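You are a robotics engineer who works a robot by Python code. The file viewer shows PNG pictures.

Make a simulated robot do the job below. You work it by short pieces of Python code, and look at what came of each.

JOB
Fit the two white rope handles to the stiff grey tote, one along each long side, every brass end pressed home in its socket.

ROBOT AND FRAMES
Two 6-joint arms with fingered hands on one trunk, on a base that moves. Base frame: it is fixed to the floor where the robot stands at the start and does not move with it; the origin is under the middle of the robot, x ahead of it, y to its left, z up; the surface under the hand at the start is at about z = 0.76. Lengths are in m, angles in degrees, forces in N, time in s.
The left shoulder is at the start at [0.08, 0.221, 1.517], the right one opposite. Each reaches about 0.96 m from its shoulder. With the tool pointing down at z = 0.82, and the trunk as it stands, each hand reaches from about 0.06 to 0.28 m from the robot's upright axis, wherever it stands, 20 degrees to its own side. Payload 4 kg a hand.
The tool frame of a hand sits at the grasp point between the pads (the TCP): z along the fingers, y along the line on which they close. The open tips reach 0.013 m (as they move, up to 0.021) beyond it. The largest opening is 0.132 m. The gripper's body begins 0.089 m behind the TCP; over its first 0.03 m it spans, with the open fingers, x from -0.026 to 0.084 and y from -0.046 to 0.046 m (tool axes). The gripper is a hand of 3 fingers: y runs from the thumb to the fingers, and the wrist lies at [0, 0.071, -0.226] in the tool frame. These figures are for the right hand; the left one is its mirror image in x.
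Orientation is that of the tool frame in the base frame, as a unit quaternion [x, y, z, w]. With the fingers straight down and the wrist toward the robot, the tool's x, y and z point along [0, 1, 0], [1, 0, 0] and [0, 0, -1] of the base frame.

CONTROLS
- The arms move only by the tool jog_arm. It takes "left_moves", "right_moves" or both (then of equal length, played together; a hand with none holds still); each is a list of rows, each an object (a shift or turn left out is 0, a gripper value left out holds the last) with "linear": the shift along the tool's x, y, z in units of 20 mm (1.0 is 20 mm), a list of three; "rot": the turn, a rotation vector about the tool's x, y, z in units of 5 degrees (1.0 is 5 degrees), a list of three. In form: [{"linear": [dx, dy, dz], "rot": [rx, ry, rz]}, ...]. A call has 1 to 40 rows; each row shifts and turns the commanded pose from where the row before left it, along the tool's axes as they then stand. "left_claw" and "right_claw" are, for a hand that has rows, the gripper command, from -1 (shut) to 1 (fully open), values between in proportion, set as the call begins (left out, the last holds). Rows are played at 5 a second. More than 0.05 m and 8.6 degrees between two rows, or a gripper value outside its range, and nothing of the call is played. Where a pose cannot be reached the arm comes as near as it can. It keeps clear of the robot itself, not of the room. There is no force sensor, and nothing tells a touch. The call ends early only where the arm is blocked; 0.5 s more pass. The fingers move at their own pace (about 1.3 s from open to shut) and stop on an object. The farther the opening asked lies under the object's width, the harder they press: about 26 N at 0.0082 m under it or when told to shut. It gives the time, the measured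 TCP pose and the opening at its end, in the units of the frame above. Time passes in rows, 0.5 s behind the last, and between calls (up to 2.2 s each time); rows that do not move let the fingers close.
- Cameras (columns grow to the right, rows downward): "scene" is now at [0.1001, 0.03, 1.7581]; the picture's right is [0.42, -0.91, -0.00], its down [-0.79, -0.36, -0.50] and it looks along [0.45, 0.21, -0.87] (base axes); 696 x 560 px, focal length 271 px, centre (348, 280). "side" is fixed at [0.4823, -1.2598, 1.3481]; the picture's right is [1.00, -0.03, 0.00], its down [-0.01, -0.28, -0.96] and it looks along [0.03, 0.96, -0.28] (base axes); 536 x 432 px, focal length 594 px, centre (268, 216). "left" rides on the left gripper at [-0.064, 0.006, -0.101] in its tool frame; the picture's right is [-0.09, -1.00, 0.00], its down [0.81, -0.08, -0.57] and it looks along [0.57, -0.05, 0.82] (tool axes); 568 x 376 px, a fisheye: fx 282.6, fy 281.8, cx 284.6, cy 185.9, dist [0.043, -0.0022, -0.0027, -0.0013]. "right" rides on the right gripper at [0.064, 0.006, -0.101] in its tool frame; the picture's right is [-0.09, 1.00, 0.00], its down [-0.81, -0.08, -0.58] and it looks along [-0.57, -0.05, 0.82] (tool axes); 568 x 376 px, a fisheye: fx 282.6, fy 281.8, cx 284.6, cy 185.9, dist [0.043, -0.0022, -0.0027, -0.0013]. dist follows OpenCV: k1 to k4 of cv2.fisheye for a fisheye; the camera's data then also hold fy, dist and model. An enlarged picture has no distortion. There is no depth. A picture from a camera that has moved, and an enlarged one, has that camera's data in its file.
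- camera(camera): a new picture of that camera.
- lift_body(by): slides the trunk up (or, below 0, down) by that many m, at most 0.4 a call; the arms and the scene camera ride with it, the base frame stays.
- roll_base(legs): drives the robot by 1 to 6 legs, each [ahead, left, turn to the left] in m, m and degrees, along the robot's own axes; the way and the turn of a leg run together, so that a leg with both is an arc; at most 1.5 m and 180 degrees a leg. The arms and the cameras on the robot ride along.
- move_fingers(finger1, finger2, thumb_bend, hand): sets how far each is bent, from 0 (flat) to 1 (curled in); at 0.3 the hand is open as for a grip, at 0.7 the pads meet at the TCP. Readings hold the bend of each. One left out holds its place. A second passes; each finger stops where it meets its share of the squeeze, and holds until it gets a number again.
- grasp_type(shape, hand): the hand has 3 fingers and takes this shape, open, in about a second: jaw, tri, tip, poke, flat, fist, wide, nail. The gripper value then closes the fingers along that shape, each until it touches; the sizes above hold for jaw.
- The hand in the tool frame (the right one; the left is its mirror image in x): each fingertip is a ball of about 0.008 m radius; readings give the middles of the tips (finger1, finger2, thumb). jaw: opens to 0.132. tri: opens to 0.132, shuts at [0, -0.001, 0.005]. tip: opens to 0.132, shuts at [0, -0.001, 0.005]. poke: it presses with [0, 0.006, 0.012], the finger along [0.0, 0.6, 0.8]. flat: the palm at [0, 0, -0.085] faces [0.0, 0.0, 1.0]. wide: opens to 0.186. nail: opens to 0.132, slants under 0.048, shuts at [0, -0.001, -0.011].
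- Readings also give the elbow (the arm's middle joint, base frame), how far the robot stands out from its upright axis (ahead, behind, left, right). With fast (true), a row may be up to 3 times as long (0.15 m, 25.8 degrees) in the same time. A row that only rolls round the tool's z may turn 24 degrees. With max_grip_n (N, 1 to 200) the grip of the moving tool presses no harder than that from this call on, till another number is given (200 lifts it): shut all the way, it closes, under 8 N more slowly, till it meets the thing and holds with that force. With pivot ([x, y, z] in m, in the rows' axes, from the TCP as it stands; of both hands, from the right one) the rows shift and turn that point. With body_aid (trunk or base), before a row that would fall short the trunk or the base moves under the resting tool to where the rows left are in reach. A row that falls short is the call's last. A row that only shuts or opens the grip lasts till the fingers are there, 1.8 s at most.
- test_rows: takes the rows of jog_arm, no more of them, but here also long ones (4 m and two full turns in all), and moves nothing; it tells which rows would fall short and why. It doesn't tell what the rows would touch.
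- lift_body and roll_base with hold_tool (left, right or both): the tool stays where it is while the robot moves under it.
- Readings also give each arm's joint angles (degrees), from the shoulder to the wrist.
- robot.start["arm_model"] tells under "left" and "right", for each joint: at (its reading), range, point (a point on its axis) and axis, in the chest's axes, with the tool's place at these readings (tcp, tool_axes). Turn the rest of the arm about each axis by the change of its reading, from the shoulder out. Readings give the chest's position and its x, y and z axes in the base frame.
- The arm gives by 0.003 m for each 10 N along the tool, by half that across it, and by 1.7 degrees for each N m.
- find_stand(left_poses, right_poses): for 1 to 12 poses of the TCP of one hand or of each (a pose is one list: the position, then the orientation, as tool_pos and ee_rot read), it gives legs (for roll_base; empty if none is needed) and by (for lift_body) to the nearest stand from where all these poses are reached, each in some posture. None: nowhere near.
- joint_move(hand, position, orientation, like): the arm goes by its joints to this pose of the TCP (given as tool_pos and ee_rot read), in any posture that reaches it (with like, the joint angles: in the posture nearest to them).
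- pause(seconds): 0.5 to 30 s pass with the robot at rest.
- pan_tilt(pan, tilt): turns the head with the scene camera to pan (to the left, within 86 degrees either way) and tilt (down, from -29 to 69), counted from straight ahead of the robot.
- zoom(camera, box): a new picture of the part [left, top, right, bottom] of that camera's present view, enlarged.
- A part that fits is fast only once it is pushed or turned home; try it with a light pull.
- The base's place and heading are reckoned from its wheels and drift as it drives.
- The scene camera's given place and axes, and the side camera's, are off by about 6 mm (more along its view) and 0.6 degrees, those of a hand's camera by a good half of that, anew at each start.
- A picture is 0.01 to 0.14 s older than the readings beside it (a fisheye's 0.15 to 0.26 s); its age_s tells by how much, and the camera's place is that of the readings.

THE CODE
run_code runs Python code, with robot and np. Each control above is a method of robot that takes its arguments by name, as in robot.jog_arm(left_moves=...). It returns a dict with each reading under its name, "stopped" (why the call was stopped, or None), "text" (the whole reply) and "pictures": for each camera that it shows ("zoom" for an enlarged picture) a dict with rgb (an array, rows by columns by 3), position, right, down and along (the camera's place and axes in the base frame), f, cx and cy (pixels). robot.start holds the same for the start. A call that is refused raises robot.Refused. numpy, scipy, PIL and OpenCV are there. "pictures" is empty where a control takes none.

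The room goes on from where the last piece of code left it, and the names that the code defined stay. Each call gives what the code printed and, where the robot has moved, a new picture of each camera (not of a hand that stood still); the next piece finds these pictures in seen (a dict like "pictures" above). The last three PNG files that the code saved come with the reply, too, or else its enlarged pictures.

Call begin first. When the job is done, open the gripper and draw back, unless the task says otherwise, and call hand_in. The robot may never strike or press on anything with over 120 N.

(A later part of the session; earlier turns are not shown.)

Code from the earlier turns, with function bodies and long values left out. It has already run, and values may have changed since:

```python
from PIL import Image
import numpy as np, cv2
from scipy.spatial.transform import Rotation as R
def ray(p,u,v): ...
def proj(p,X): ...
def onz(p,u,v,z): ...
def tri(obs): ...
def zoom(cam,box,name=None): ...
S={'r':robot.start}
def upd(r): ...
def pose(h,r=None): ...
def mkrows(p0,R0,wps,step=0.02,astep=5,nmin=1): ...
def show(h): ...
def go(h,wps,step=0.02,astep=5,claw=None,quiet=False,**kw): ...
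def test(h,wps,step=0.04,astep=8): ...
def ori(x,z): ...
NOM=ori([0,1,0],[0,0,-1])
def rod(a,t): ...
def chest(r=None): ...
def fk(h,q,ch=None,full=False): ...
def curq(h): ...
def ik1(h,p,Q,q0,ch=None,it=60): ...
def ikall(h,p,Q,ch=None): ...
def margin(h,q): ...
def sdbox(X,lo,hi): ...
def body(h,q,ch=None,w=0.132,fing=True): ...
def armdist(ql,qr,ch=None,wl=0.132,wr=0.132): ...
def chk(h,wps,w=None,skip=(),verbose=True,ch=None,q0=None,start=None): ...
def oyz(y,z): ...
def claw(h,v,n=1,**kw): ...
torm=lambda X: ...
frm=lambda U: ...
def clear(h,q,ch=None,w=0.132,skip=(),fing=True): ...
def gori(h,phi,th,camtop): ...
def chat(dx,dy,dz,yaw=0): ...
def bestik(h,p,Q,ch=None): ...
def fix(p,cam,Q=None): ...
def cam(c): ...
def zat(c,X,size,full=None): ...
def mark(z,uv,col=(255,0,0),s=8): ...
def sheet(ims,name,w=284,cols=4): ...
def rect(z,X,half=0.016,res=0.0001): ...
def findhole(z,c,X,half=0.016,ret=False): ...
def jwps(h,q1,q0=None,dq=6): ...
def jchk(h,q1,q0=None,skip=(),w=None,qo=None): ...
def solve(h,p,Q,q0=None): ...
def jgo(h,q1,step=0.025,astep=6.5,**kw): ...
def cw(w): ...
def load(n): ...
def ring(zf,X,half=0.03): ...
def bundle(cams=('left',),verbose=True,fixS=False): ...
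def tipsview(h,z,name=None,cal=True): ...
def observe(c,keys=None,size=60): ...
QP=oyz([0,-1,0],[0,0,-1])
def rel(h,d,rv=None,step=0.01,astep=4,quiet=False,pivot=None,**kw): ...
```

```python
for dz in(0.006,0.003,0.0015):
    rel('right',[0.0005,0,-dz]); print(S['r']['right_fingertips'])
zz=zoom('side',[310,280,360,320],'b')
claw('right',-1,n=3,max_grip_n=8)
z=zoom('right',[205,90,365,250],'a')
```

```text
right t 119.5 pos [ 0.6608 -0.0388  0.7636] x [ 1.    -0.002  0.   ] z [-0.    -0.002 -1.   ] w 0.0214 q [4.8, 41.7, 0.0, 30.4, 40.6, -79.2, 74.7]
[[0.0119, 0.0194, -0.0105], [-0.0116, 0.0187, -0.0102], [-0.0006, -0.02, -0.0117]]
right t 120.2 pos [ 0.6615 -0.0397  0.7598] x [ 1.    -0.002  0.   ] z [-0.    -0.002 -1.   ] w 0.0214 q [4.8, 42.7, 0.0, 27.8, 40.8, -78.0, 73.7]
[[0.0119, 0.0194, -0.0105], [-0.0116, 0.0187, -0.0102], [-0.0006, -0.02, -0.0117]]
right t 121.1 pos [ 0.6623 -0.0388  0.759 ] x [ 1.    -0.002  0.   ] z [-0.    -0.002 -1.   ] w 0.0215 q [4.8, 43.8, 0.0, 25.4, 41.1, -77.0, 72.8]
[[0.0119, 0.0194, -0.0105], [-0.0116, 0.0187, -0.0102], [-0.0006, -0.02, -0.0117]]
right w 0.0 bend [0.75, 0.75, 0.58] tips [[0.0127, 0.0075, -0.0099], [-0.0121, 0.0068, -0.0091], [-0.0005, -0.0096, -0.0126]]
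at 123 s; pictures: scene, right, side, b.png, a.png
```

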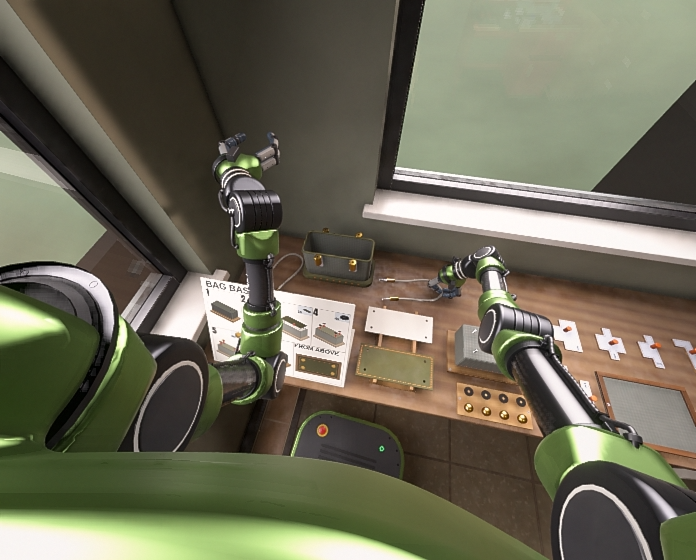

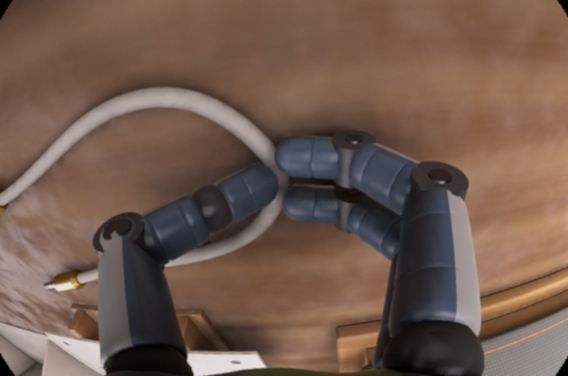

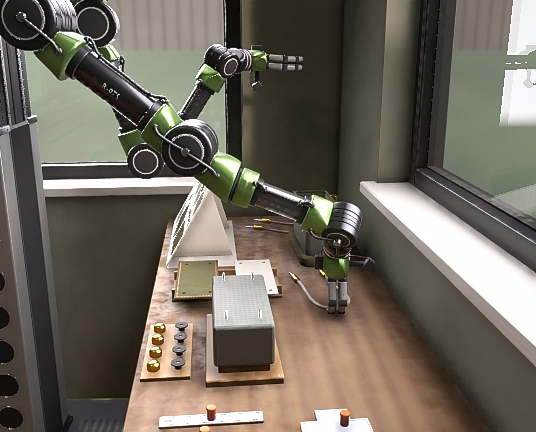

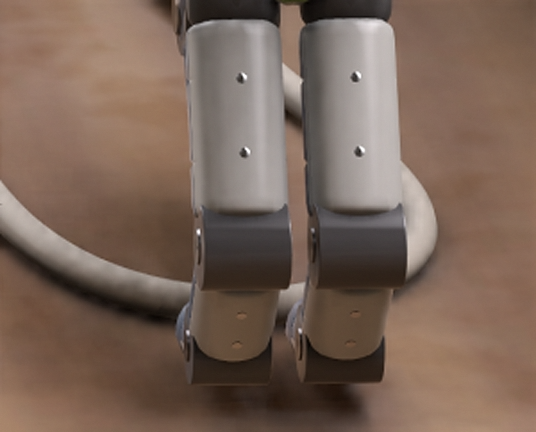

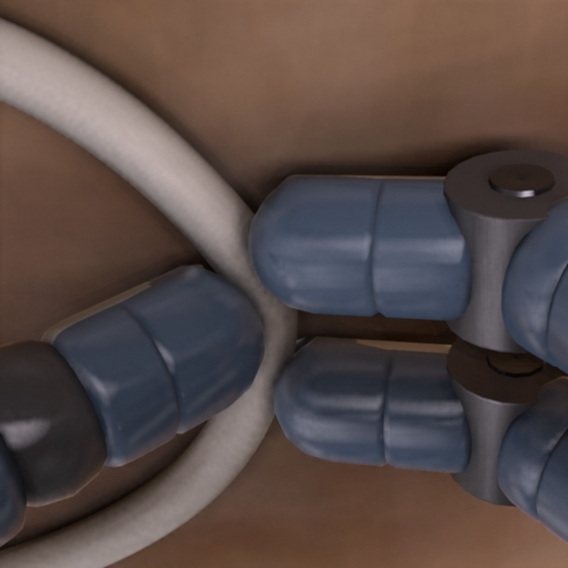

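```python
rel('right',[0,0.002,0.03],step=0.005); print(S['r']['right_fingertips'])
z=zoom('right',[205,90,365,250],'a'); zz=zoom('side',[280,245,370,325],'b')
```

```text
right t 125.0 pos [ 0.6625 -0.0372  0.7874] x [ 1.    -0.002  0.   ] z [-0.    -0.002 -1.   ] w 0.0 q [4.6, 38.6, 0.0, 40.5, 40.0, -84.4, 79.4]
[[0.0127, 0.0075, -0.0099], [-0.0121, 0.0068, -0.0091], [0.0005, -0.0091, -0.0112]]
at 125 s; pictures: scene, right, side, a.png, b.png
```

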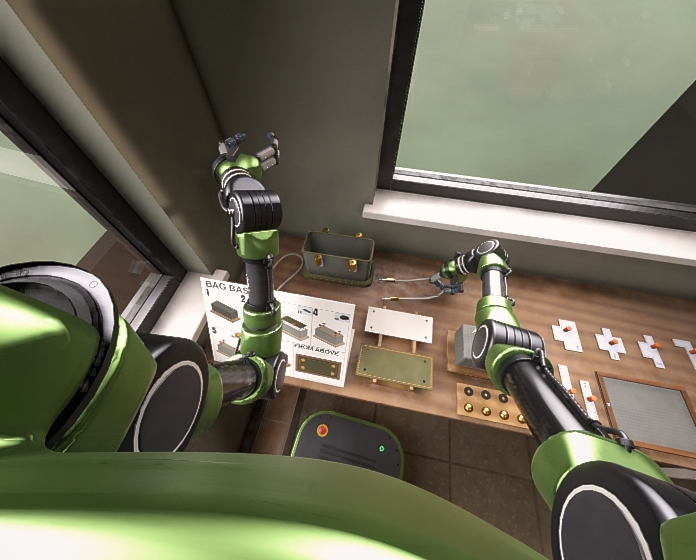

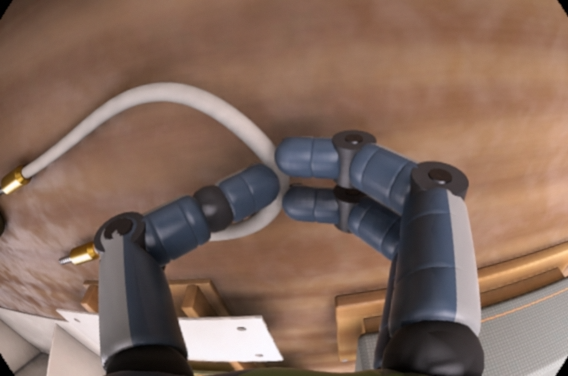

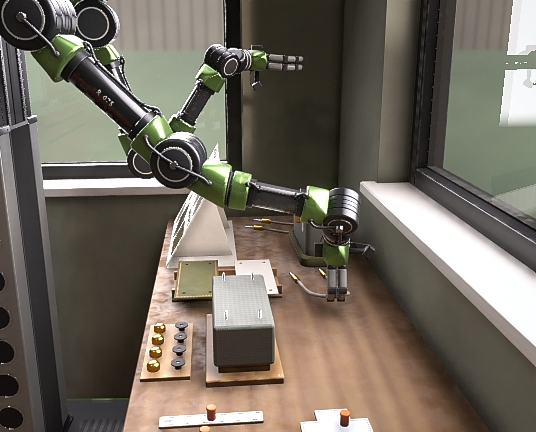

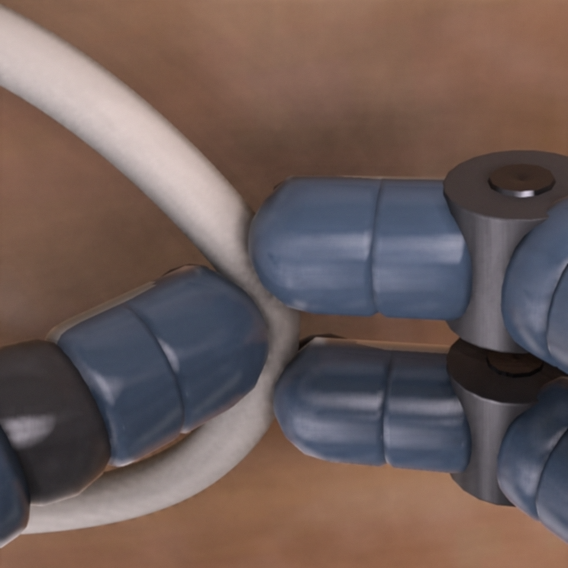

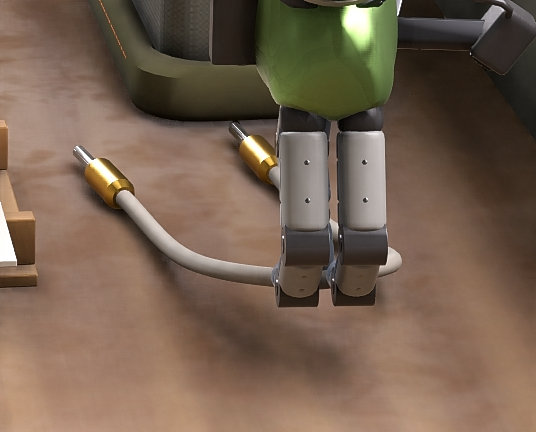

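```python
p,Q=pose('right')
Qa=R.from_euler('x',-25,degrees=True)*Q
wps=[(p+[0.0,0.03,0.09],Qa)]
ok,q=chk('right',wps,skip=('table',))
if ok: go('right',wps,step=0.008,astep=3)
z=zoom('right',[205,90,365,250],'a'); zz=zoom('side',[260,205,390,325],'b')
```

```text
[ 0.6625 -0.0072  0.8774] q [ -8.  36.  61.  15. -95. 100.] margin 19.8 err 0.0001 jump 7 (0.031, 'cam', 'sill') (0.291, 'elbow', 'elbow')
right t 128.2 pos [ 0.663  -0.0074  0.8776] x [ 1.    -0.002  0.   ] z [-0.    -0.425 -0.905] w 0.0 q [-8.1, 36.3, 0.0, 61.3, 14.7, -95.0, 99.7]
at 129 s; pictures: scene, right, side, a.png, b.png
```

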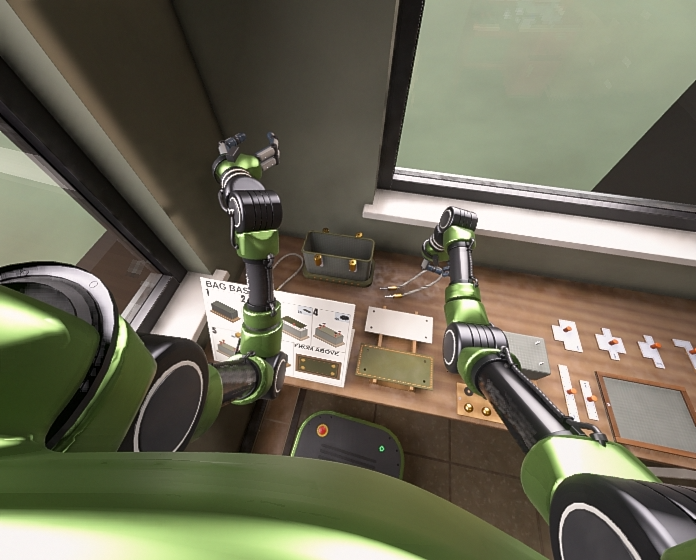

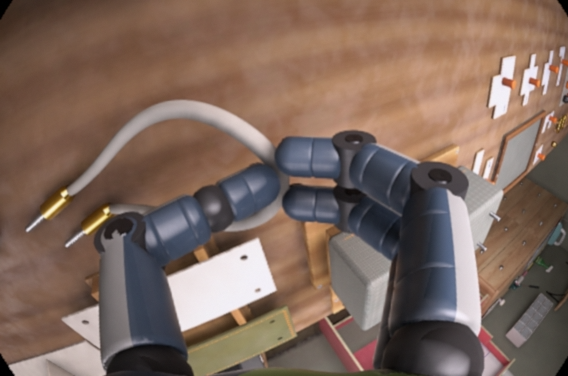

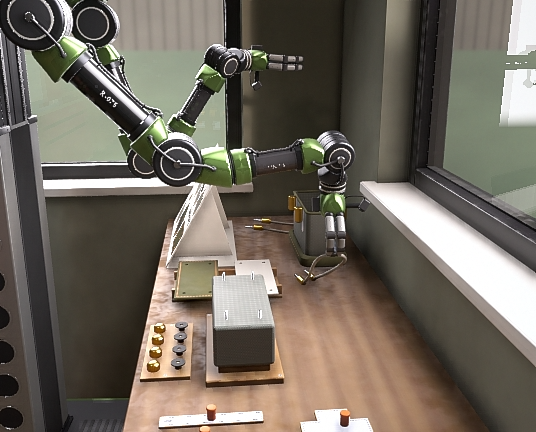

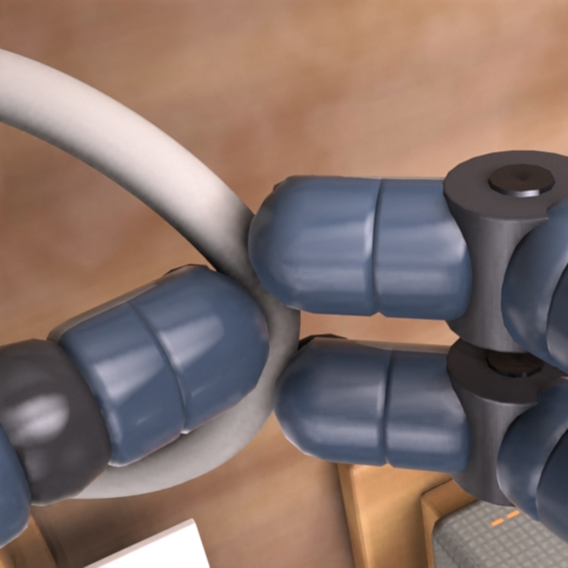

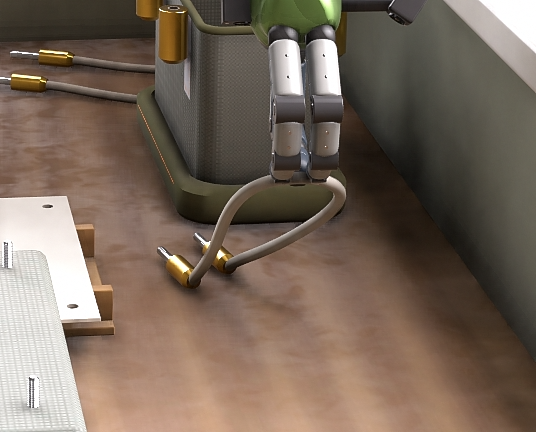

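```python
rel('right',[-0.015,0.05,0.05],step=0.008)
rel('right',[0,0.04,0.045],step=0.008)
r=upd(robot.lift_body(by=0.13)); show('right'); print(r['trunk travel left (down, up)'])
z=zoom('right',[205,90,365,250],'a'); zz=zoom('side',[250,110,410,290],'b')
```

```text
right t 131.8 pos [0.6474 0.0431 0.928 ] x [ 1.    -0.002  0.002] z [ 0.002 -0.427 -0.904] w 0.0 q [-13.2, 36.1, 0.0, 70.0, 14.7, -101.9, 106.7]
right t 134.7 pos [0.647  0.0824 0.9745] x [ 1.    -0.002  0.   ] z [-0.    -0.427 -0.904] w 0.0 q [-16.8, 39.5, 0.0, 71.6, 14.7, -105.9, 111.5]
right t 137.3 pos [0.6475 0.0811 1.1019] x [ 1.    -0.002  0.   ] z [-0.    -0.427 -0.904] w 0.0 q [-16.8, 39.5, 0.0, 71.4, 14.7, -105.7, 111.4]
[-0.769, 0.071]
at 139 s; pictures: scene, right, left, side, a.png, b.png
```

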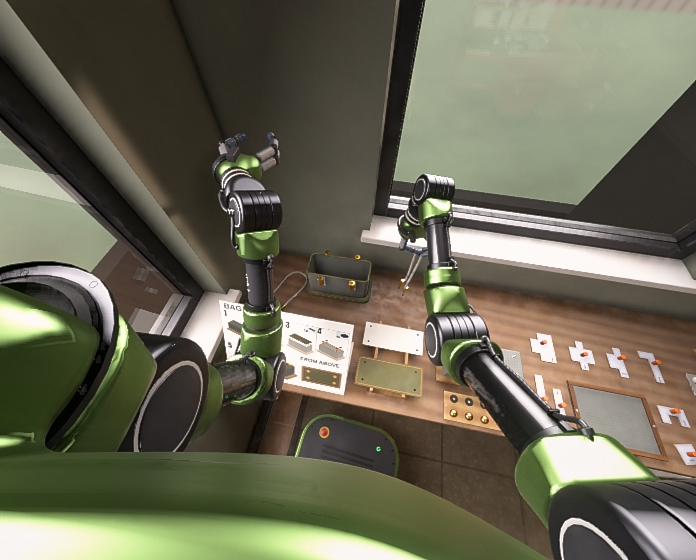

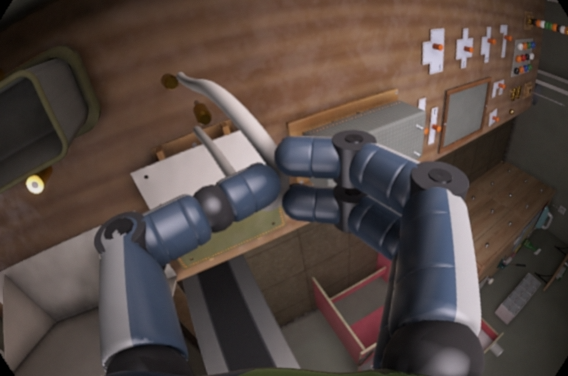

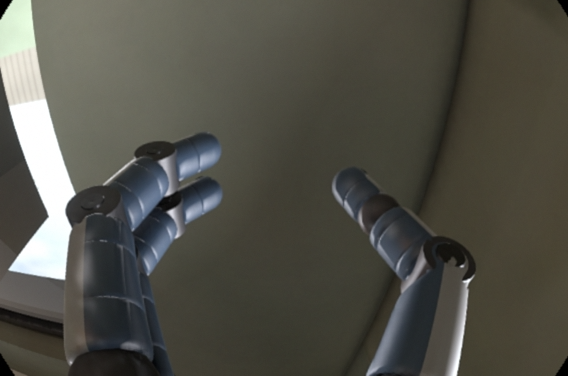

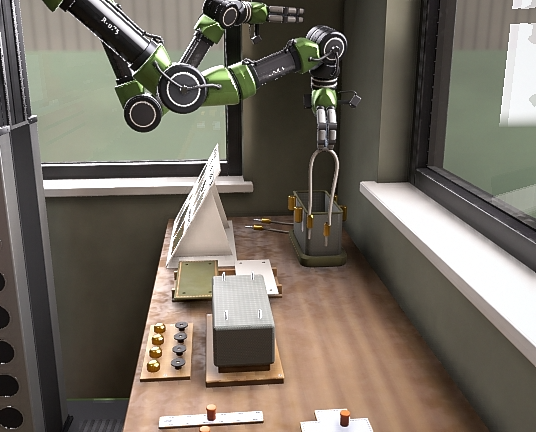

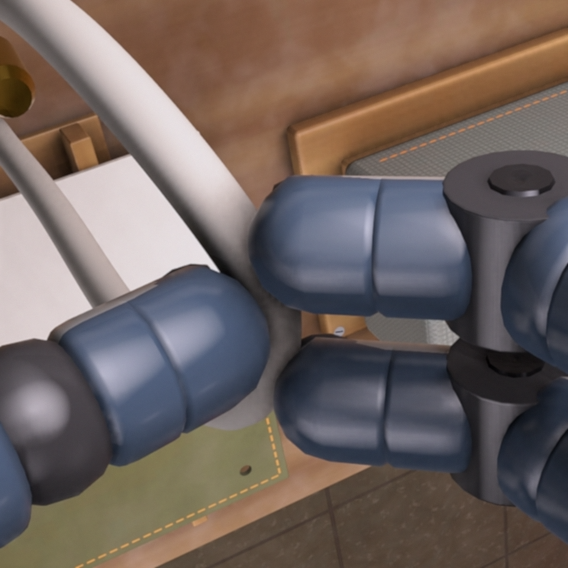

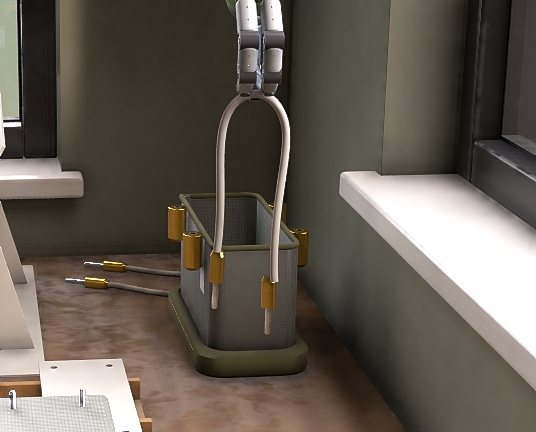

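```python
def nomp(yaw,pitch): return R.from_euler('z',yaw,degrees=True)*R.from_euler('y',-pitch,degrees=True)*NOM
for yaw,pit,pos in[(0,50,[0.67,0.13,1.23]),(10,50,[0.67,0.16,1.23]),(10,40,[0.68,0.16,1.20]),(20,55,[0.68,0.16,1.23]),(0,55,[0.68,0.20,1.23])]:
    qr=solve('right',pos,nomp(yaw,pit),np.array([-17,35,75,0,-100,0.]))
    if qr is None: print('none');continue
    Y=np.array(pos)+R.from_euler('z',yaw,degrees=True).apply([0,0.028,-0.195])
    ql=solve('left',Y,gori('left',yaw-30,50,0),np.array([-10,10,90,-30,-60,-90.]))
    print(yaw,pit,qr.round(0),clear('right',qr,None,0.01),'|',ql.round(0),clear('left',ql,None,0.04),armdist(ql,qr,None,0.04,0.01))
```

```text
none
none
none
none
none
at 139 s; pictures: none, as the robot has not moved
```

```python
for yaw,pit,pos in[(0,65,[0.69,0.13,1.21]),(10,60,[0.69,0.16,1.19]),(10,70,[0.68,0.16,1.22]),(20,65,[0.69,0.16,1.21]),(0,70,[0.69,0.20,1.22]),(-30,60,[0.68,0.13,1.2])]:
    qr=solve('right',pos,nomp(yaw,pit),np.array([-17,35,75,0,-100,0.]))
    if qr is None: print('none');continue
    Y=np.array(pos)+R.from_euler('z',yaw,degrees=True).apply([0,0.028,-0.195])
    ql=solve('left',Y,gori('left',yaw-30,50,0),np.array([-10,10,90,-30,-60,-90.]))
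    print(yaw,pit,qr.round(0),clear('right',qr,None,0.01),'|',ql.round(0),clear('left',ql,None,0.04),armdist(ql,qr,None,0.04,0.01))
```

```text
0 65 [ -23.   25.  103.  -10. -105.   19.] (0.148, 'tip', 'pier') | [-25.  19.  79. -42. -63. -73.] (0.07, 'tip', 'sill') (0.001, 'wrist', 'palm')
10 60 [ -23.   26.   99.   -4. -106.   11.] (0.125, 'tip', 'pier') | [-25.  19.  77. -47. -68. -63.] (0.068, 'tip', 'sill') (0.003, 'wrist', 'palm')
10 70 [-24.  22. 107.  -7. -99.  11.] (0.133, 'tip', 'pier') | [-25.  17.  84. -46. -72. -67.] (0.09, 'tip', 'sill') (-0.009, 'wrist', 'palm')
20 65 [ -19.   24.  104.    0. -103.   -0.] (0.126, 'tip', 'pier') | [-28.  21.  77. -51. -79. -56.] (0.084, 'tip', 'sill') (-0.004, 'wrist', 'palm')
0 70 [-31.  27.  99. -15. -99.  25.] (0.1, 'tip', 'pier') | [-17.  15.  87. -36. -61. -82.] (0.072, 'tip', 'sill') (-0.005, 'wrist', 'palm')
-30 60 [ -30.   33.   90.  -19. -112.   51.] (0.134, 'cam', 'pier') | [ -16.   20.   77.  -10.  -43. -116.] (0.055, 'tip', 'sill') (-0.001, 'wrist', 'palm')
at 139 s; pictures: none, as the robot has not moved
```

```python
res=[]
ch=chat(-0.011,0.163,0.05)
for psi in(-45,-25,0,25,45,120,150,170):
  for tilt in(15,25,40,60):
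    for pos in([0.68,0.12,1.17],[0.69,0.18,1.19]):
        Qr=R.from_euler('z',psi,degrees=True)*R.from_euler('x',-tilt,degrees=True)*QP
        c=[q for q in bestik('right',pos,Qr,ch) if q[4]<0]
        if not c: continue
        qr=c[0]; ax=R.from_euler('z',psi,degrees=True).apply([1,0,0])
        for sg in(1,-1):
            Y=np.array(pos)+sg*0.028*ax+[0,0,-0.195]; xd=np.degrees(np.arctan2(-sg*ax[1],-sg*ax[0]))
            for phi in(-45,-20,0):
                d=(xd-phi+180)%360-180
                if not -65<=d<=25: continue
                ql,e=ik1('left',Y,gori('left',phi,50,0),[-15,15,85,-35,-60,-85],ch)
                if e>1e-3: continue
                res.append((armdist(ql,qr,ch,0.04,0.01),psi,tilt,pos,phi,round(d),qr.round(0).tolist(),round(margin('right',qr)),clear('right',qr,ch,0.01),clear('left',ql,ch,0.04)))
for x in sorted(res,reverse=True)[:25]: print(x)
```

```text
((0.091, 'flange', 'tip'), -45, 25, [0.69, 0.18, 1.19], -45, 0, [-22.0, 61.0, 37.0, 6.0, -84.0, 157.0], 15, (0.04, 'palm', 'pier'), (0.069, 'tip', 'sill'))
((0.091, 'flange', 'tip'), -45, 25, [0.68, 0.12, 1.17], -45, 0, [-18.0, 52.0, 51.0, 7.0, -90.0, 153.0], 19, (0.092, 'palm', 'pier'), (0.081, 'tip', 'sill'))
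((0.09, 'palm', 'tip'), 0, 40, [0.69, 0.18, 1.19], 0, 0, [-28.0, 65.0, 25.0, -0.0, -91.0, 118.0], 23, (0.016, 'cam', 'pier'), (0.075, 'tip', 'tote'))
((0.09, 'palm', 'tip'), 0, 15, [0.69, 0.18, 1.19], -20, 20, [-20.0, 52.0, 55.0, 24.0, -97.0, 115.0], 18, (0.05, 'cam', 'pier'), (0.076, 'tip', 'tote'))
((0.09, 'palm', 'tip'), -25, 40, [0.68, 0.12, 1.17], -20, -5, [-22.0, 65.0, 23.0, -0.0, -88.0, 137.0], 21, (0.045, 'wrist', 'pier'), (0.093, 'tip', 'tote'))
((0.09, 'palm', 'tip'), -25, 15, [0.69, 0.18, 1.19], -45, 20, [-20.0, 51.0, 56.0, 17.0, -89.0, 138.0], 26, (0.061, 'palm', 'pier'), (0.075, 'tip', 'sill'))
((0.09, 'palm', 'tip'), -25, 15, [0.68, 0.12, 1.17], -45, 20, [-16.0, 45.0, 65.0, 19.0, -93.0, 134.0], 22, (0.107, 'palm', 'pier'), (0.083, 'fore', 'sign'))
((0.09, 'flange', 'tip'), 0, 25, [0.69, 0.18, 1.19], 0, 0, [-23.0, 56.0, 47.0, 14.0, -97.0, 116.0], 18, (0.034, 'cam', 'pier'), (0.075, 'tip', 'tote'))
((0.09, 'flange', 'tip'), -45, 15, [0.69, 0.18, 1.19], -45, 0, [-21.0, 51.0, 57.0, 10.0, -85.0, 157.0], 15, (0.055, 'palm', 'pier'), (0.069, 'tip', 'sill'))
((0.09, 'flange', 'tip'), -45, 15, [0.68, 0.12, 1.17], -45, 0, [-16.0, 45.0, 66.0, 12.0, -88.0, 153.0], 19, (0.107, 'palm', 'pier'), (0.081, 'tip', 'sill'))
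((0.089, 'palm', 'tip'), 0, 25, [0.69, 0.18, 1.19], -20, 20, [-23.0, 56.0, 47.0, 14.0, -97.0, 116.0], 18, (0.034, 'cam', 'pier'), (0.076, 'tip', 'tote'))
((0.089, 'palm', 'tip'), -25, 25, [0.69, 0.18, 1.19], -45, 20, [-23.0, 59.0, 41.0, 10.0, -89.0, 139.0], 26, (0.048, 'palm', 'pier'), (0.075, 'tip', 'sill'))
((0.089, 'palm', 'tip'), -25, 25, [0.68, 0.12, 1.17], -45, 20, [-18.0, 51.0, 54.0, 11.0, -94.0, 135.0], 21, (0.093, 'palm', 'pier'), (0.083, 'fore', 'sign'))
((0.089, 'flange', 'tip'), -25, 25, [0.69, 0.18, 1.19], -20, -5, [-23.0, 59.0, 41.0, 10.0, -89.0, 139.0], 26, (0.048, 'palm', 'pier'), (0.072, 'tip', 'tote'))
((0.089, 'flange', 'tip'), -25, 25, [0.68, 0.12, 1.17], -20, -5, [-18.0, 51.0, 54.0, 11.0, -94.0, 135.0], 21, (0.093, 'palm', 'pier'), (0.093, 'tip', 'tote'))
((0.088, 'wrist', 'fore'), 0, 40, [0.68, 0.12, 1.17], -20, 20, [-24.0, 53.0, 47.0, -0.0, -100.0, 114.0], 15, (0.07, 'cam', 'pier'), (0.099, 'tip', 'sill'))
((0.088, 'wrist', 'cam'), 150, 40, [0.69, 0.18, 1.19], -45, 15, [-16.0, 39.0, 75.0, -0.0, -115.0, -44.0], 0, (0.111, 'tip', 'pier'), (0.073, 'tip', 'sill'))
((0.088, 'palm', 'tip'), 0, 40, [0.69, 0.18, 1.19], -20, 20, [-28.0, 65.0, 25.0, -0.0, -91.0, 118.0], 23, (0.016, 'cam', 'pier'), (0.076, 'tip', 'tote'))
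((0.088, 'palm', 'tip'), -25, 40, [0.68, 0.12, 1.17], -45, 20, [-22.0, 65.0, 23.0, -0.0, -88.0, 137.0], 21, (0.045, 'wrist', 'pier'), (0.083, 'fore', 'sign'))
((0.088, 'flange', 'tip'), -25, 15, [0.69, 0.18, 1.19], -20, -5, [-20.0, 51.0, 56.0, 17.0, -89.0, 138.0], 26, (0.061, 'palm', 'pier'), (0.072, 'tip', 'tote'))
((0.086, 'wrist', 'fore'), 25, 15, [0.69, 0.18, 1.19], 0, 25, [-20.0, 53.0, 53.0, 26.0, -106.0, 92.0], 9, (0.039, 'cam', 'pier'), (0.08, 'tip', 'tote'))
((0.086, 'flange', 'tip'), -25, 40, [0.68, 0.12, 1.17], 0, -25, [-22.0, 65.0, 23.0, -0.0, -88.0, 137.0], 21, (0.045, 'wrist', 'pier'), (0.09, 'tip', 'tote'))
((0.085, 'fore', 'elbow'), 25, 25, [0.69, 0.18, 1.19], 0, 25, [-24.0, 53.0, 53.0, 16.0, -106.0, 93.0], 9, (0.037, 'cam', 'pier'), (0.08, 'tip', 'tote'))
((0.084, 'wrist', 'fore'), 0, 15, [0.69, 0.18, 1.19], 0, 0, [-20.0, 52.0, 55.0, 24.0, -97.0, 115.0], 18, (0.05, 'cam', 'pier'), (0.075, 'tip', 'tote'))
((0.084, 'flange', 'tip'), -45, 25, [0.69, 0.18, 1.19], -20, -25, [-22.0, 61.0, 37.0, 6.0, -84.0, 157.0], 15, (0.04, 'palm', 'pier'), (0.07, 'tip', 'tote'))
at 139 s; pictures: none, as the robot has not moved
```

```python
r=upd(robot.lift_body(by=0.05))
Qr=R.from_euler('z',-25,degrees=True)*R.from_euler('x',-25,degrees=True)*QP
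wps=[([0.68,0.12,1.17],Qr)]; ok,q=chk('right',wps,w=0.01)
if ok: go('right',wps,step=0.006,astep=2)
QL0=gori('left',0,50,0)
qa=solve('left',[0.62,0.33,1.08],QL0,np.array([0,10,100,-40,-70,-80.])); print(qa.round(0),jchk('left',qa))
wl=[([0.585,0.22,1.02],QL0),([0.585,0.14,0.99],QL0)]
p,Rt=fk('left',qa); chk('left',wl,q0=qa,start=(p+[0.004,0,-0.003],R.from_matrix(Rt)))
```

```text
[0.68 0.12 1.17] q [-19.  51.  53.  11. -94. 135.] margin 11.2 err 0.0 jump 5 (0.093, 'palm', 'pier') (0.251, 'fore', 'elbow')
right t 147.8 pos [0.6799 0.1205 1.1706] x [ 0.907 -0.42  -0.002] z [-0.177 -0.379 -0.908] w 0.0 q [-18.5, 50.5, 0.0, 54.6, 11.1, -94.3, 135.2]
[-17.   7.  99. -50. -84. -63.] ((0.098, 'tip', 'pier'), (0.099, 'wrist', 'fore'), 66)
[0.585 0.22  1.02 ] q [-32.   8.  87. -54. -89. -45.] margin 25.9 err 0.0 jump 3 (0.051, 'cam', 'sign') (0.062, 'wrist', 'fore')
[0.585 0.14  0.99 ] q [-40.  16.  71. -54. -91. -34.] margin 24.0 err 0.0 jump 4 (0.053, 'cam', 'sign') (0.058, 'wrist', 'fore')
at 148 s; pictures: scene, right, left, side
```

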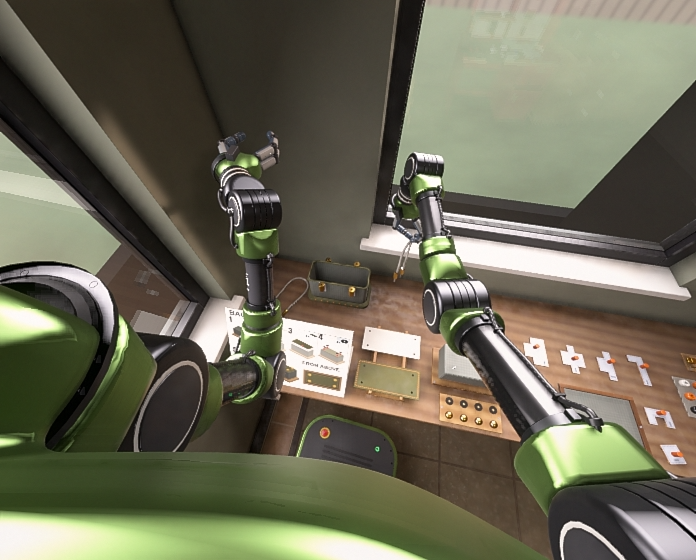

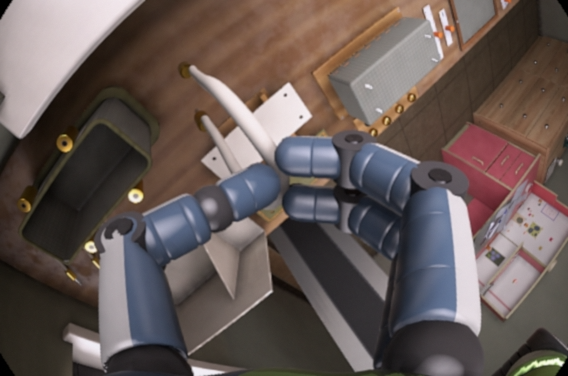

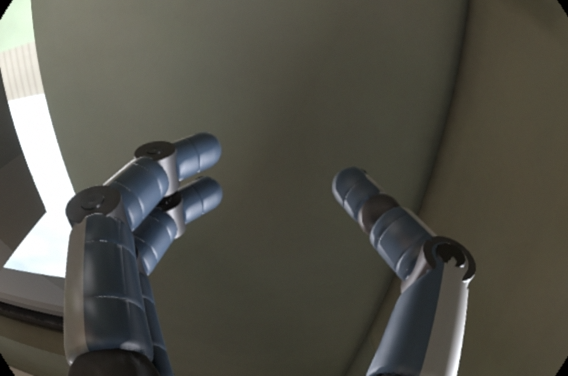

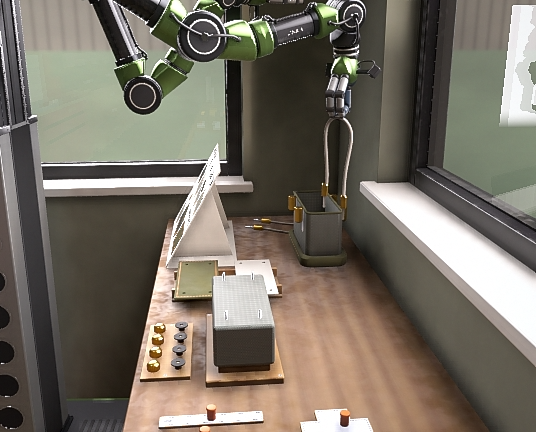

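```python
jgo('left',qa); claw('left',cw(0.04))
go('left',[([0.595,0.22,1.02],QL0),([0.595,0.145,0.99],QL0)])
a=zoom('left',[185,40,385,280],'a'); b=zoom('side',[290,160,370,240],'b')
```

```text
left t 156.5 pos [0.6178 0.3293 1.0796] x [0.763 0.003 0.646] z [ 0.646 -0.001 -0.763] w 0.0503 q [-17.1, 6.4, 0.0, 99.6, -49.9, -83.5, -62.1]
left w 0.039 bend [0.58, 0.58, 0.58] tips [[-0.0117, 0.0283, 0.005], [0.0117, 0.0277, 0.0047], [-0.0009, -0.0284, 0.0034]]
left t 161.5 pos [0.595  0.145  0.9921] x [ 0.767 -0.001  0.641] z [ 0.641 -0.003 -0.767] w 0.0386 q [-39.0, 17.0, 0.0, 70.8, -54.1, -89.8, -34.9]
at 163 s; pictures: scene, left, side, a.png, b.png
```

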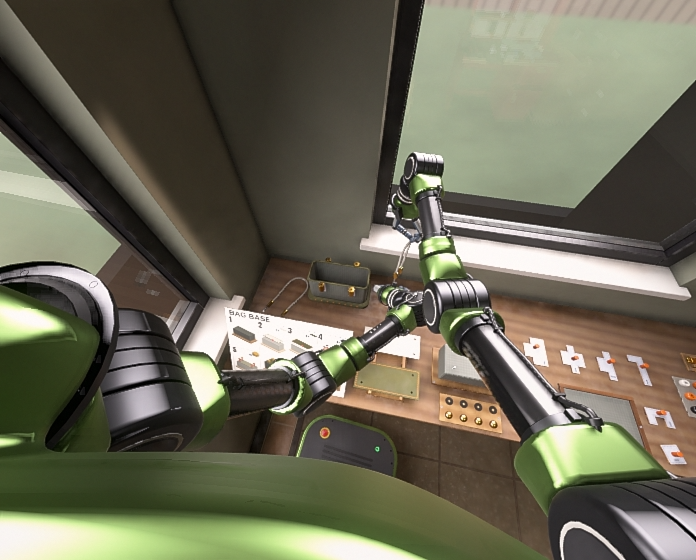

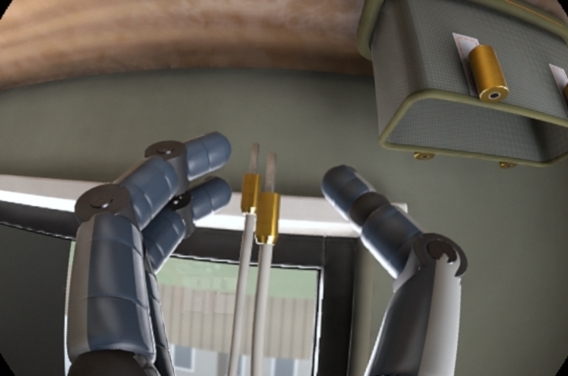

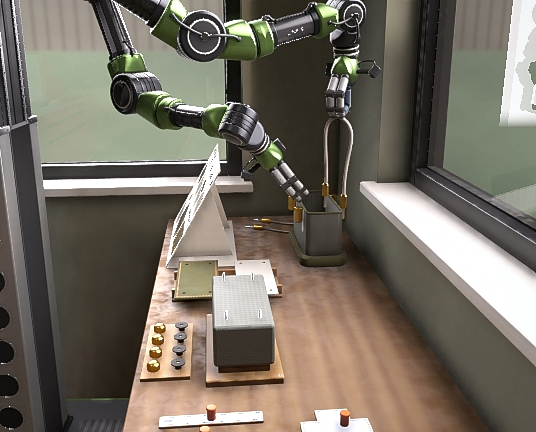

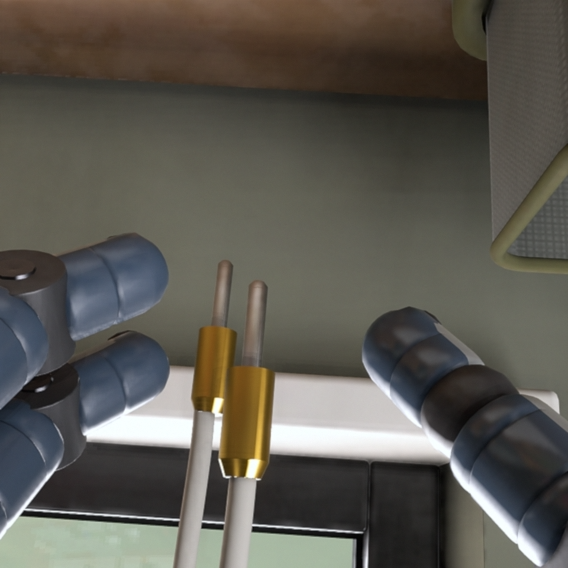

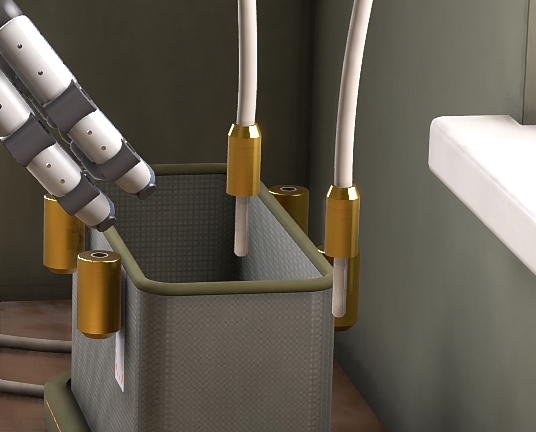

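```python
af,bf=fix(a,'left'),fix(b,'side')
tip,e1=tri([(af,258,281),(bf,241,256)]); top,e2=tri([(af,243,477),(bf,246,125)])
print(tip,e1,top,e2,np.linalg.norm(top-tip)); ax=(top-tip)/np.linalg.norm(top-tip); print(ax)
print('other',tri([(af,226,261),(bf,339,317)]),tri([(af,207,411),(bf,344,187)]))
def draw_end(z,tip,ax,col=(0,255,0),im=None):
    im=z['rgb'].copy() if im is None else im
    v=tip-z['position']; s=np.cross(ax,v); s/=np.linalg.norm(s)
    prof=[(0,0.001),(0.003,0.003),(0.03,0.003),(0.03,0.0075),(0.06,0.0075),(0.064,0.0055)]
    pts=[proj(z,tip+ax*l+s*r) for l,r in prof]+[proj(z,tip+ax*l-s*r) for l,r in prof[::-1]]
    cv2.polylines(im,[np.round(np.array(pts)*8).astype(np.int32)],True,col,1,cv2.LINE_AA,3); return im
def draw_tips(z,h,im=None,col=(255,0,0)):
    im=z['rgb'].copy() if im is None else im; p,Q=pose(h)
    for t in S['r'][h+'_fingertips']:
        X=p+Q.apply(t); d=X-z['position']; a_=np.cross(d,[0,0,1.]);a_/=np.linalg.norm(a_);b_=np.cross(d,a_);b_/=np.linalg.norm(b_)
        pts=np.array([proj(z,X+0.008*(a_*np.cos(s)+b_*np.sin(s))) for s in np.linspace(0,6.283,40)])
        cv2.polylines(im,[np.round(pts).astype(np.int32)],True,col,1)
    return im
Image.fromarray(draw_tips(bf,'left',draw_end(bf,tip,ax))).save('b.png'); Image.fromarray(draw_tips(af,'left',draw_end(af,tip,ax))).save('a.png')
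```

```text
[0.6585 0.1409 0.9514] [0.0002, 0.0002] [0.6592 0.141  1.0136] [0.0003, 0.0003] 0.06221081309812528
[0.0115 0.0018 0.9999]
other (array([0.7026, 0.1272, 0.926 ]), [0.0, 0.0]) (array([0.7024, 0.1255, 0.9879]), [0.0, 0.0])
at 163 s; pictures: b.png, a.png
```

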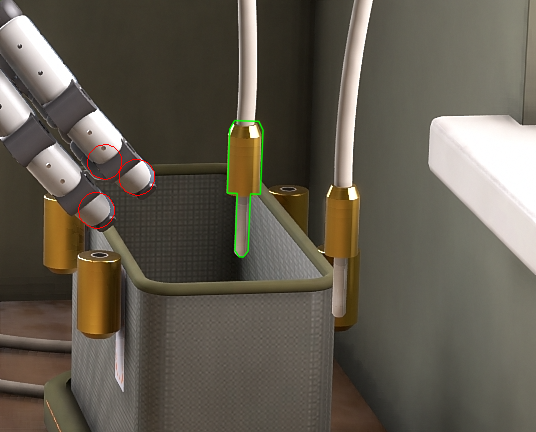

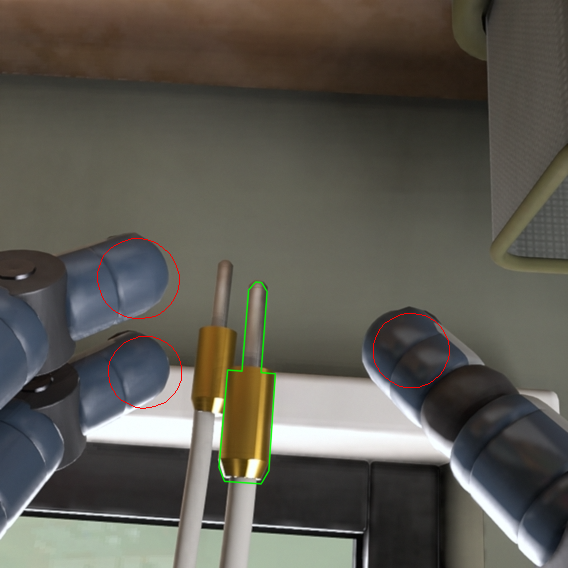

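```python
G=tip+ax*0.0485+[0,0.0015,0]
T=G-QL0.apply([0,-0.0003,0.0042])
chk('left',[(T,QL0)])
go('left',[(T+[-0.03,0,0],QL0),(T,QL0)],step=0.008)
af=fix(zoom('left',[205,50,365,230]),'left'); bf=fix(zoom('side',[295,165,355,225]),'side')
Image.fromarray(draw_tips(bf,'left',draw_end(bf,tip,ax))).save('b.png'); Image.fromarray(draw_tips(af,'left',draw_end(af,tip,ax))).save('a.png')
```

```text
[0.6564 0.1422 1.0031] q [-35.  26.  59. -54. -85. -35.] margin 26.0 err 0.0 jump 3 (0.094, 'tip', 'tote') (0.055, 'wrist', 'fore')
left t 165.1 pos [0.6561 0.1404 1.0023] x [ 0.769 -0.001  0.64 ] z [ 0.64  -0.003 -0.769] w 0.0386 q [-35.3, 26.3, 0.0, 58.7, -54.3, -85.1, -34.7]
at 165 s; pictures: scene, left, side, b.png, a.png
```

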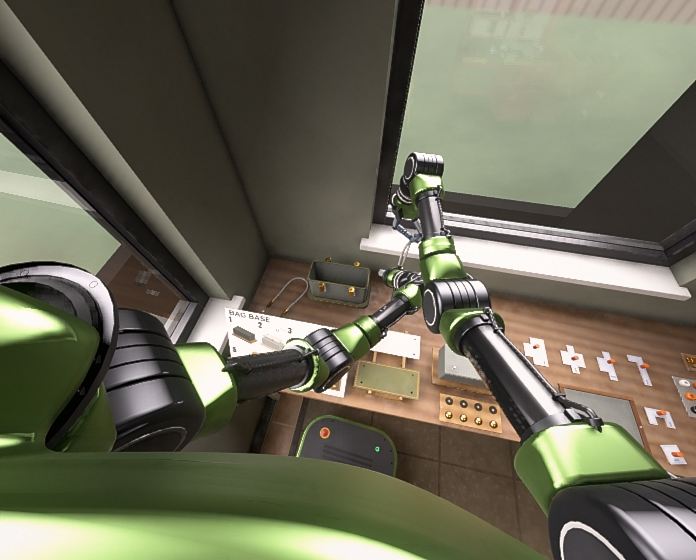

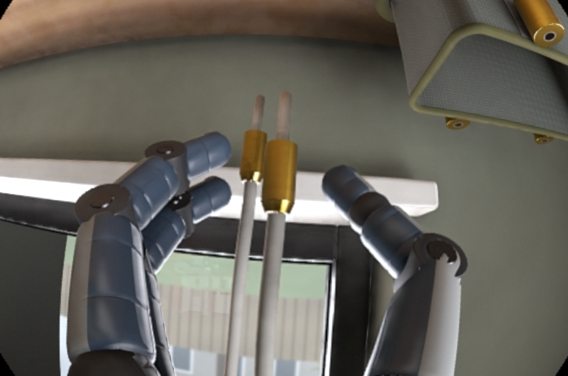

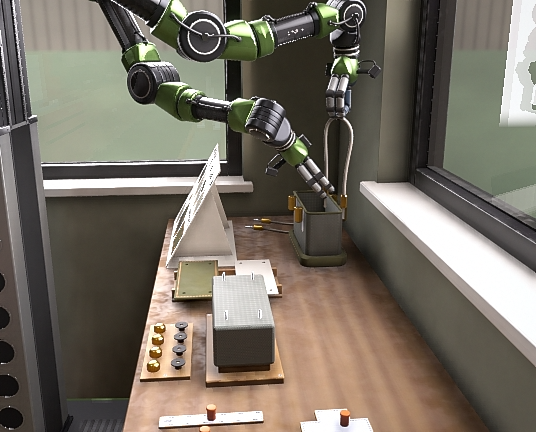

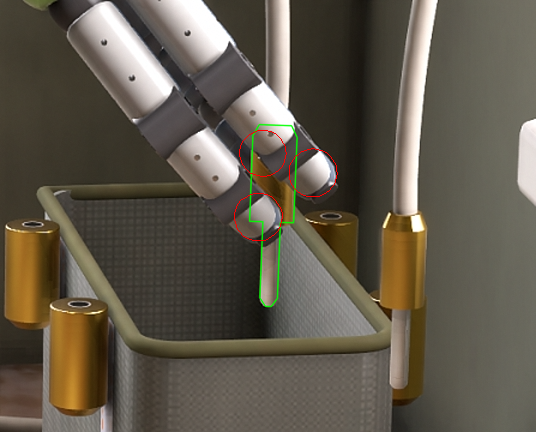

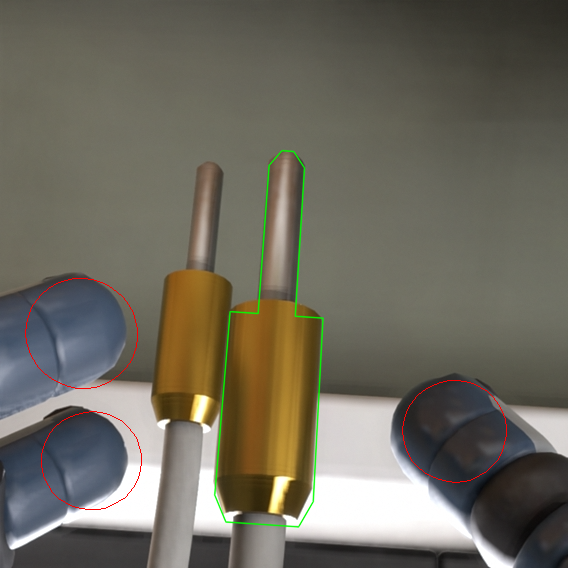

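```python
claw('left',-1,n=4,max_grip_n=6)
af=fix(zoom('left',[205,50,365,230]),'left'); bf=fix(zoom('side',[295,165,355,225]),'side')
Image.fromarray(draw_tips(bf,'left',draw_end(bf,tip,ax))).save('b.png'); Image.fromarray(draw_tips(af,'left',draw_end(af,tip,ax))).save('a.png')
```

```text
left w 0.0066 bend [0.69, 0.68, 0.67] tips [[-0.0118, 0.0098, 0.0049], [0.0129, 0.0104, 0.0058], [0.0003, -0.0128, 0.0043]]
at 167 s; pictures: scene, left, side, b.png, a.png
```

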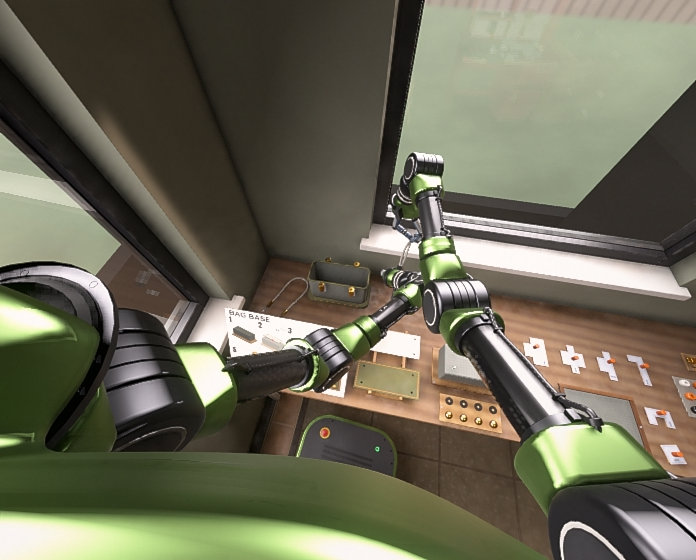

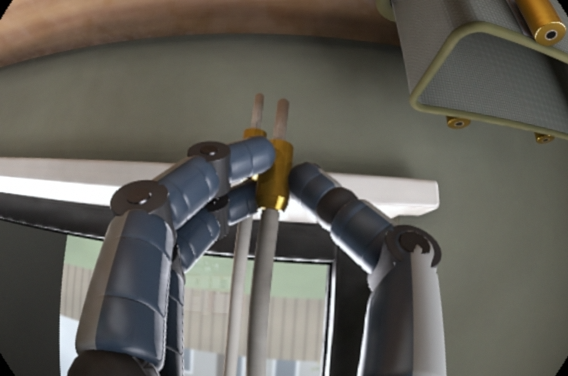

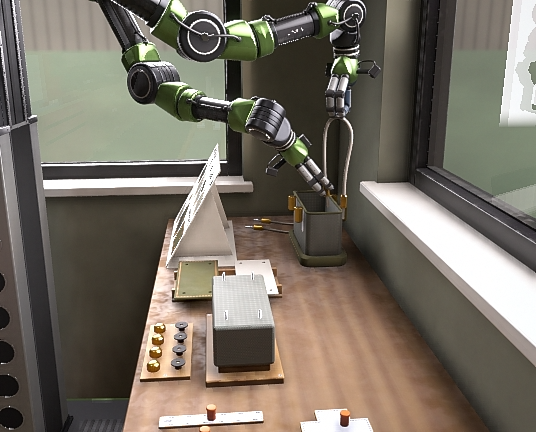

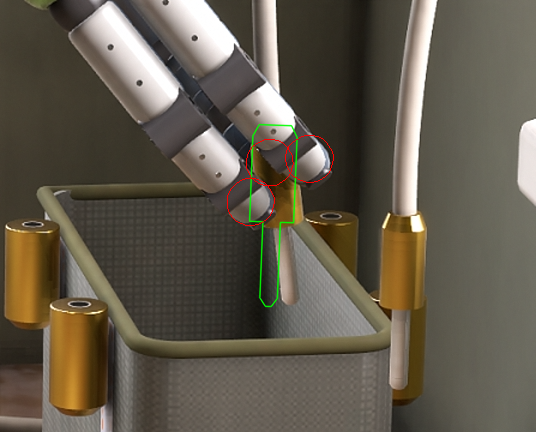

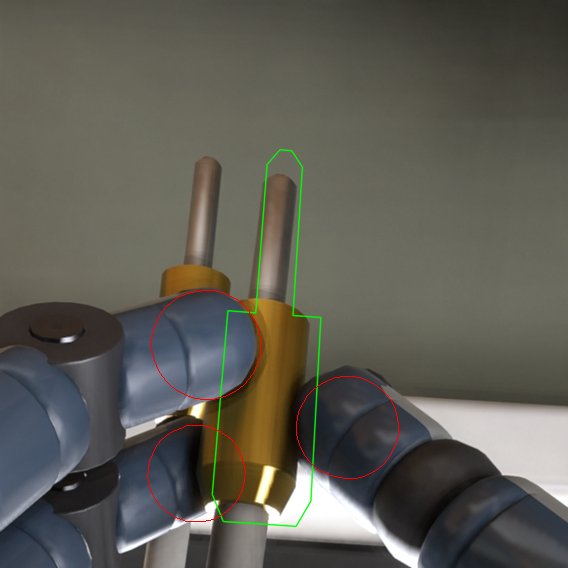

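```python
claw('left',-1,n=3,max_grip_n=15)
claw('left',-1,n=3,max_grip_n=200)
print(S['r']['right_fingertips'])
af=fix(zoom('left',[205,50,365,230]),'left'); bf=fix(zoom('side',[295,165,355,225]),'side')
Image.fromarray(bf['rgb']).save('b.png'); Image.fromarray(af['rgb']).save('a.png')
```

```text
left w 0.0067 bend [0.69, 0.68, 0.67] tips [[-0.012, 0.0089, 0.0051], [0.0129, 0.0104, 0.0058], [-0.0003, -0.0107, 0.0026]]
left w 0.0076 bend [0.69, 0.69, 0.67] tips [[-0.012, 0.0089, 0.0051], [0.012, 0.0094, 0.0045], [0.0, -0.0096, 0.0014]]
[[0.0127, 0.0075, -0.0099], [-0.0121, 0.0068, -0.0091], [0.0005, -0.0091, -0.0112]]
at 169 s; pictures: scene, side, b.png, a.png
```

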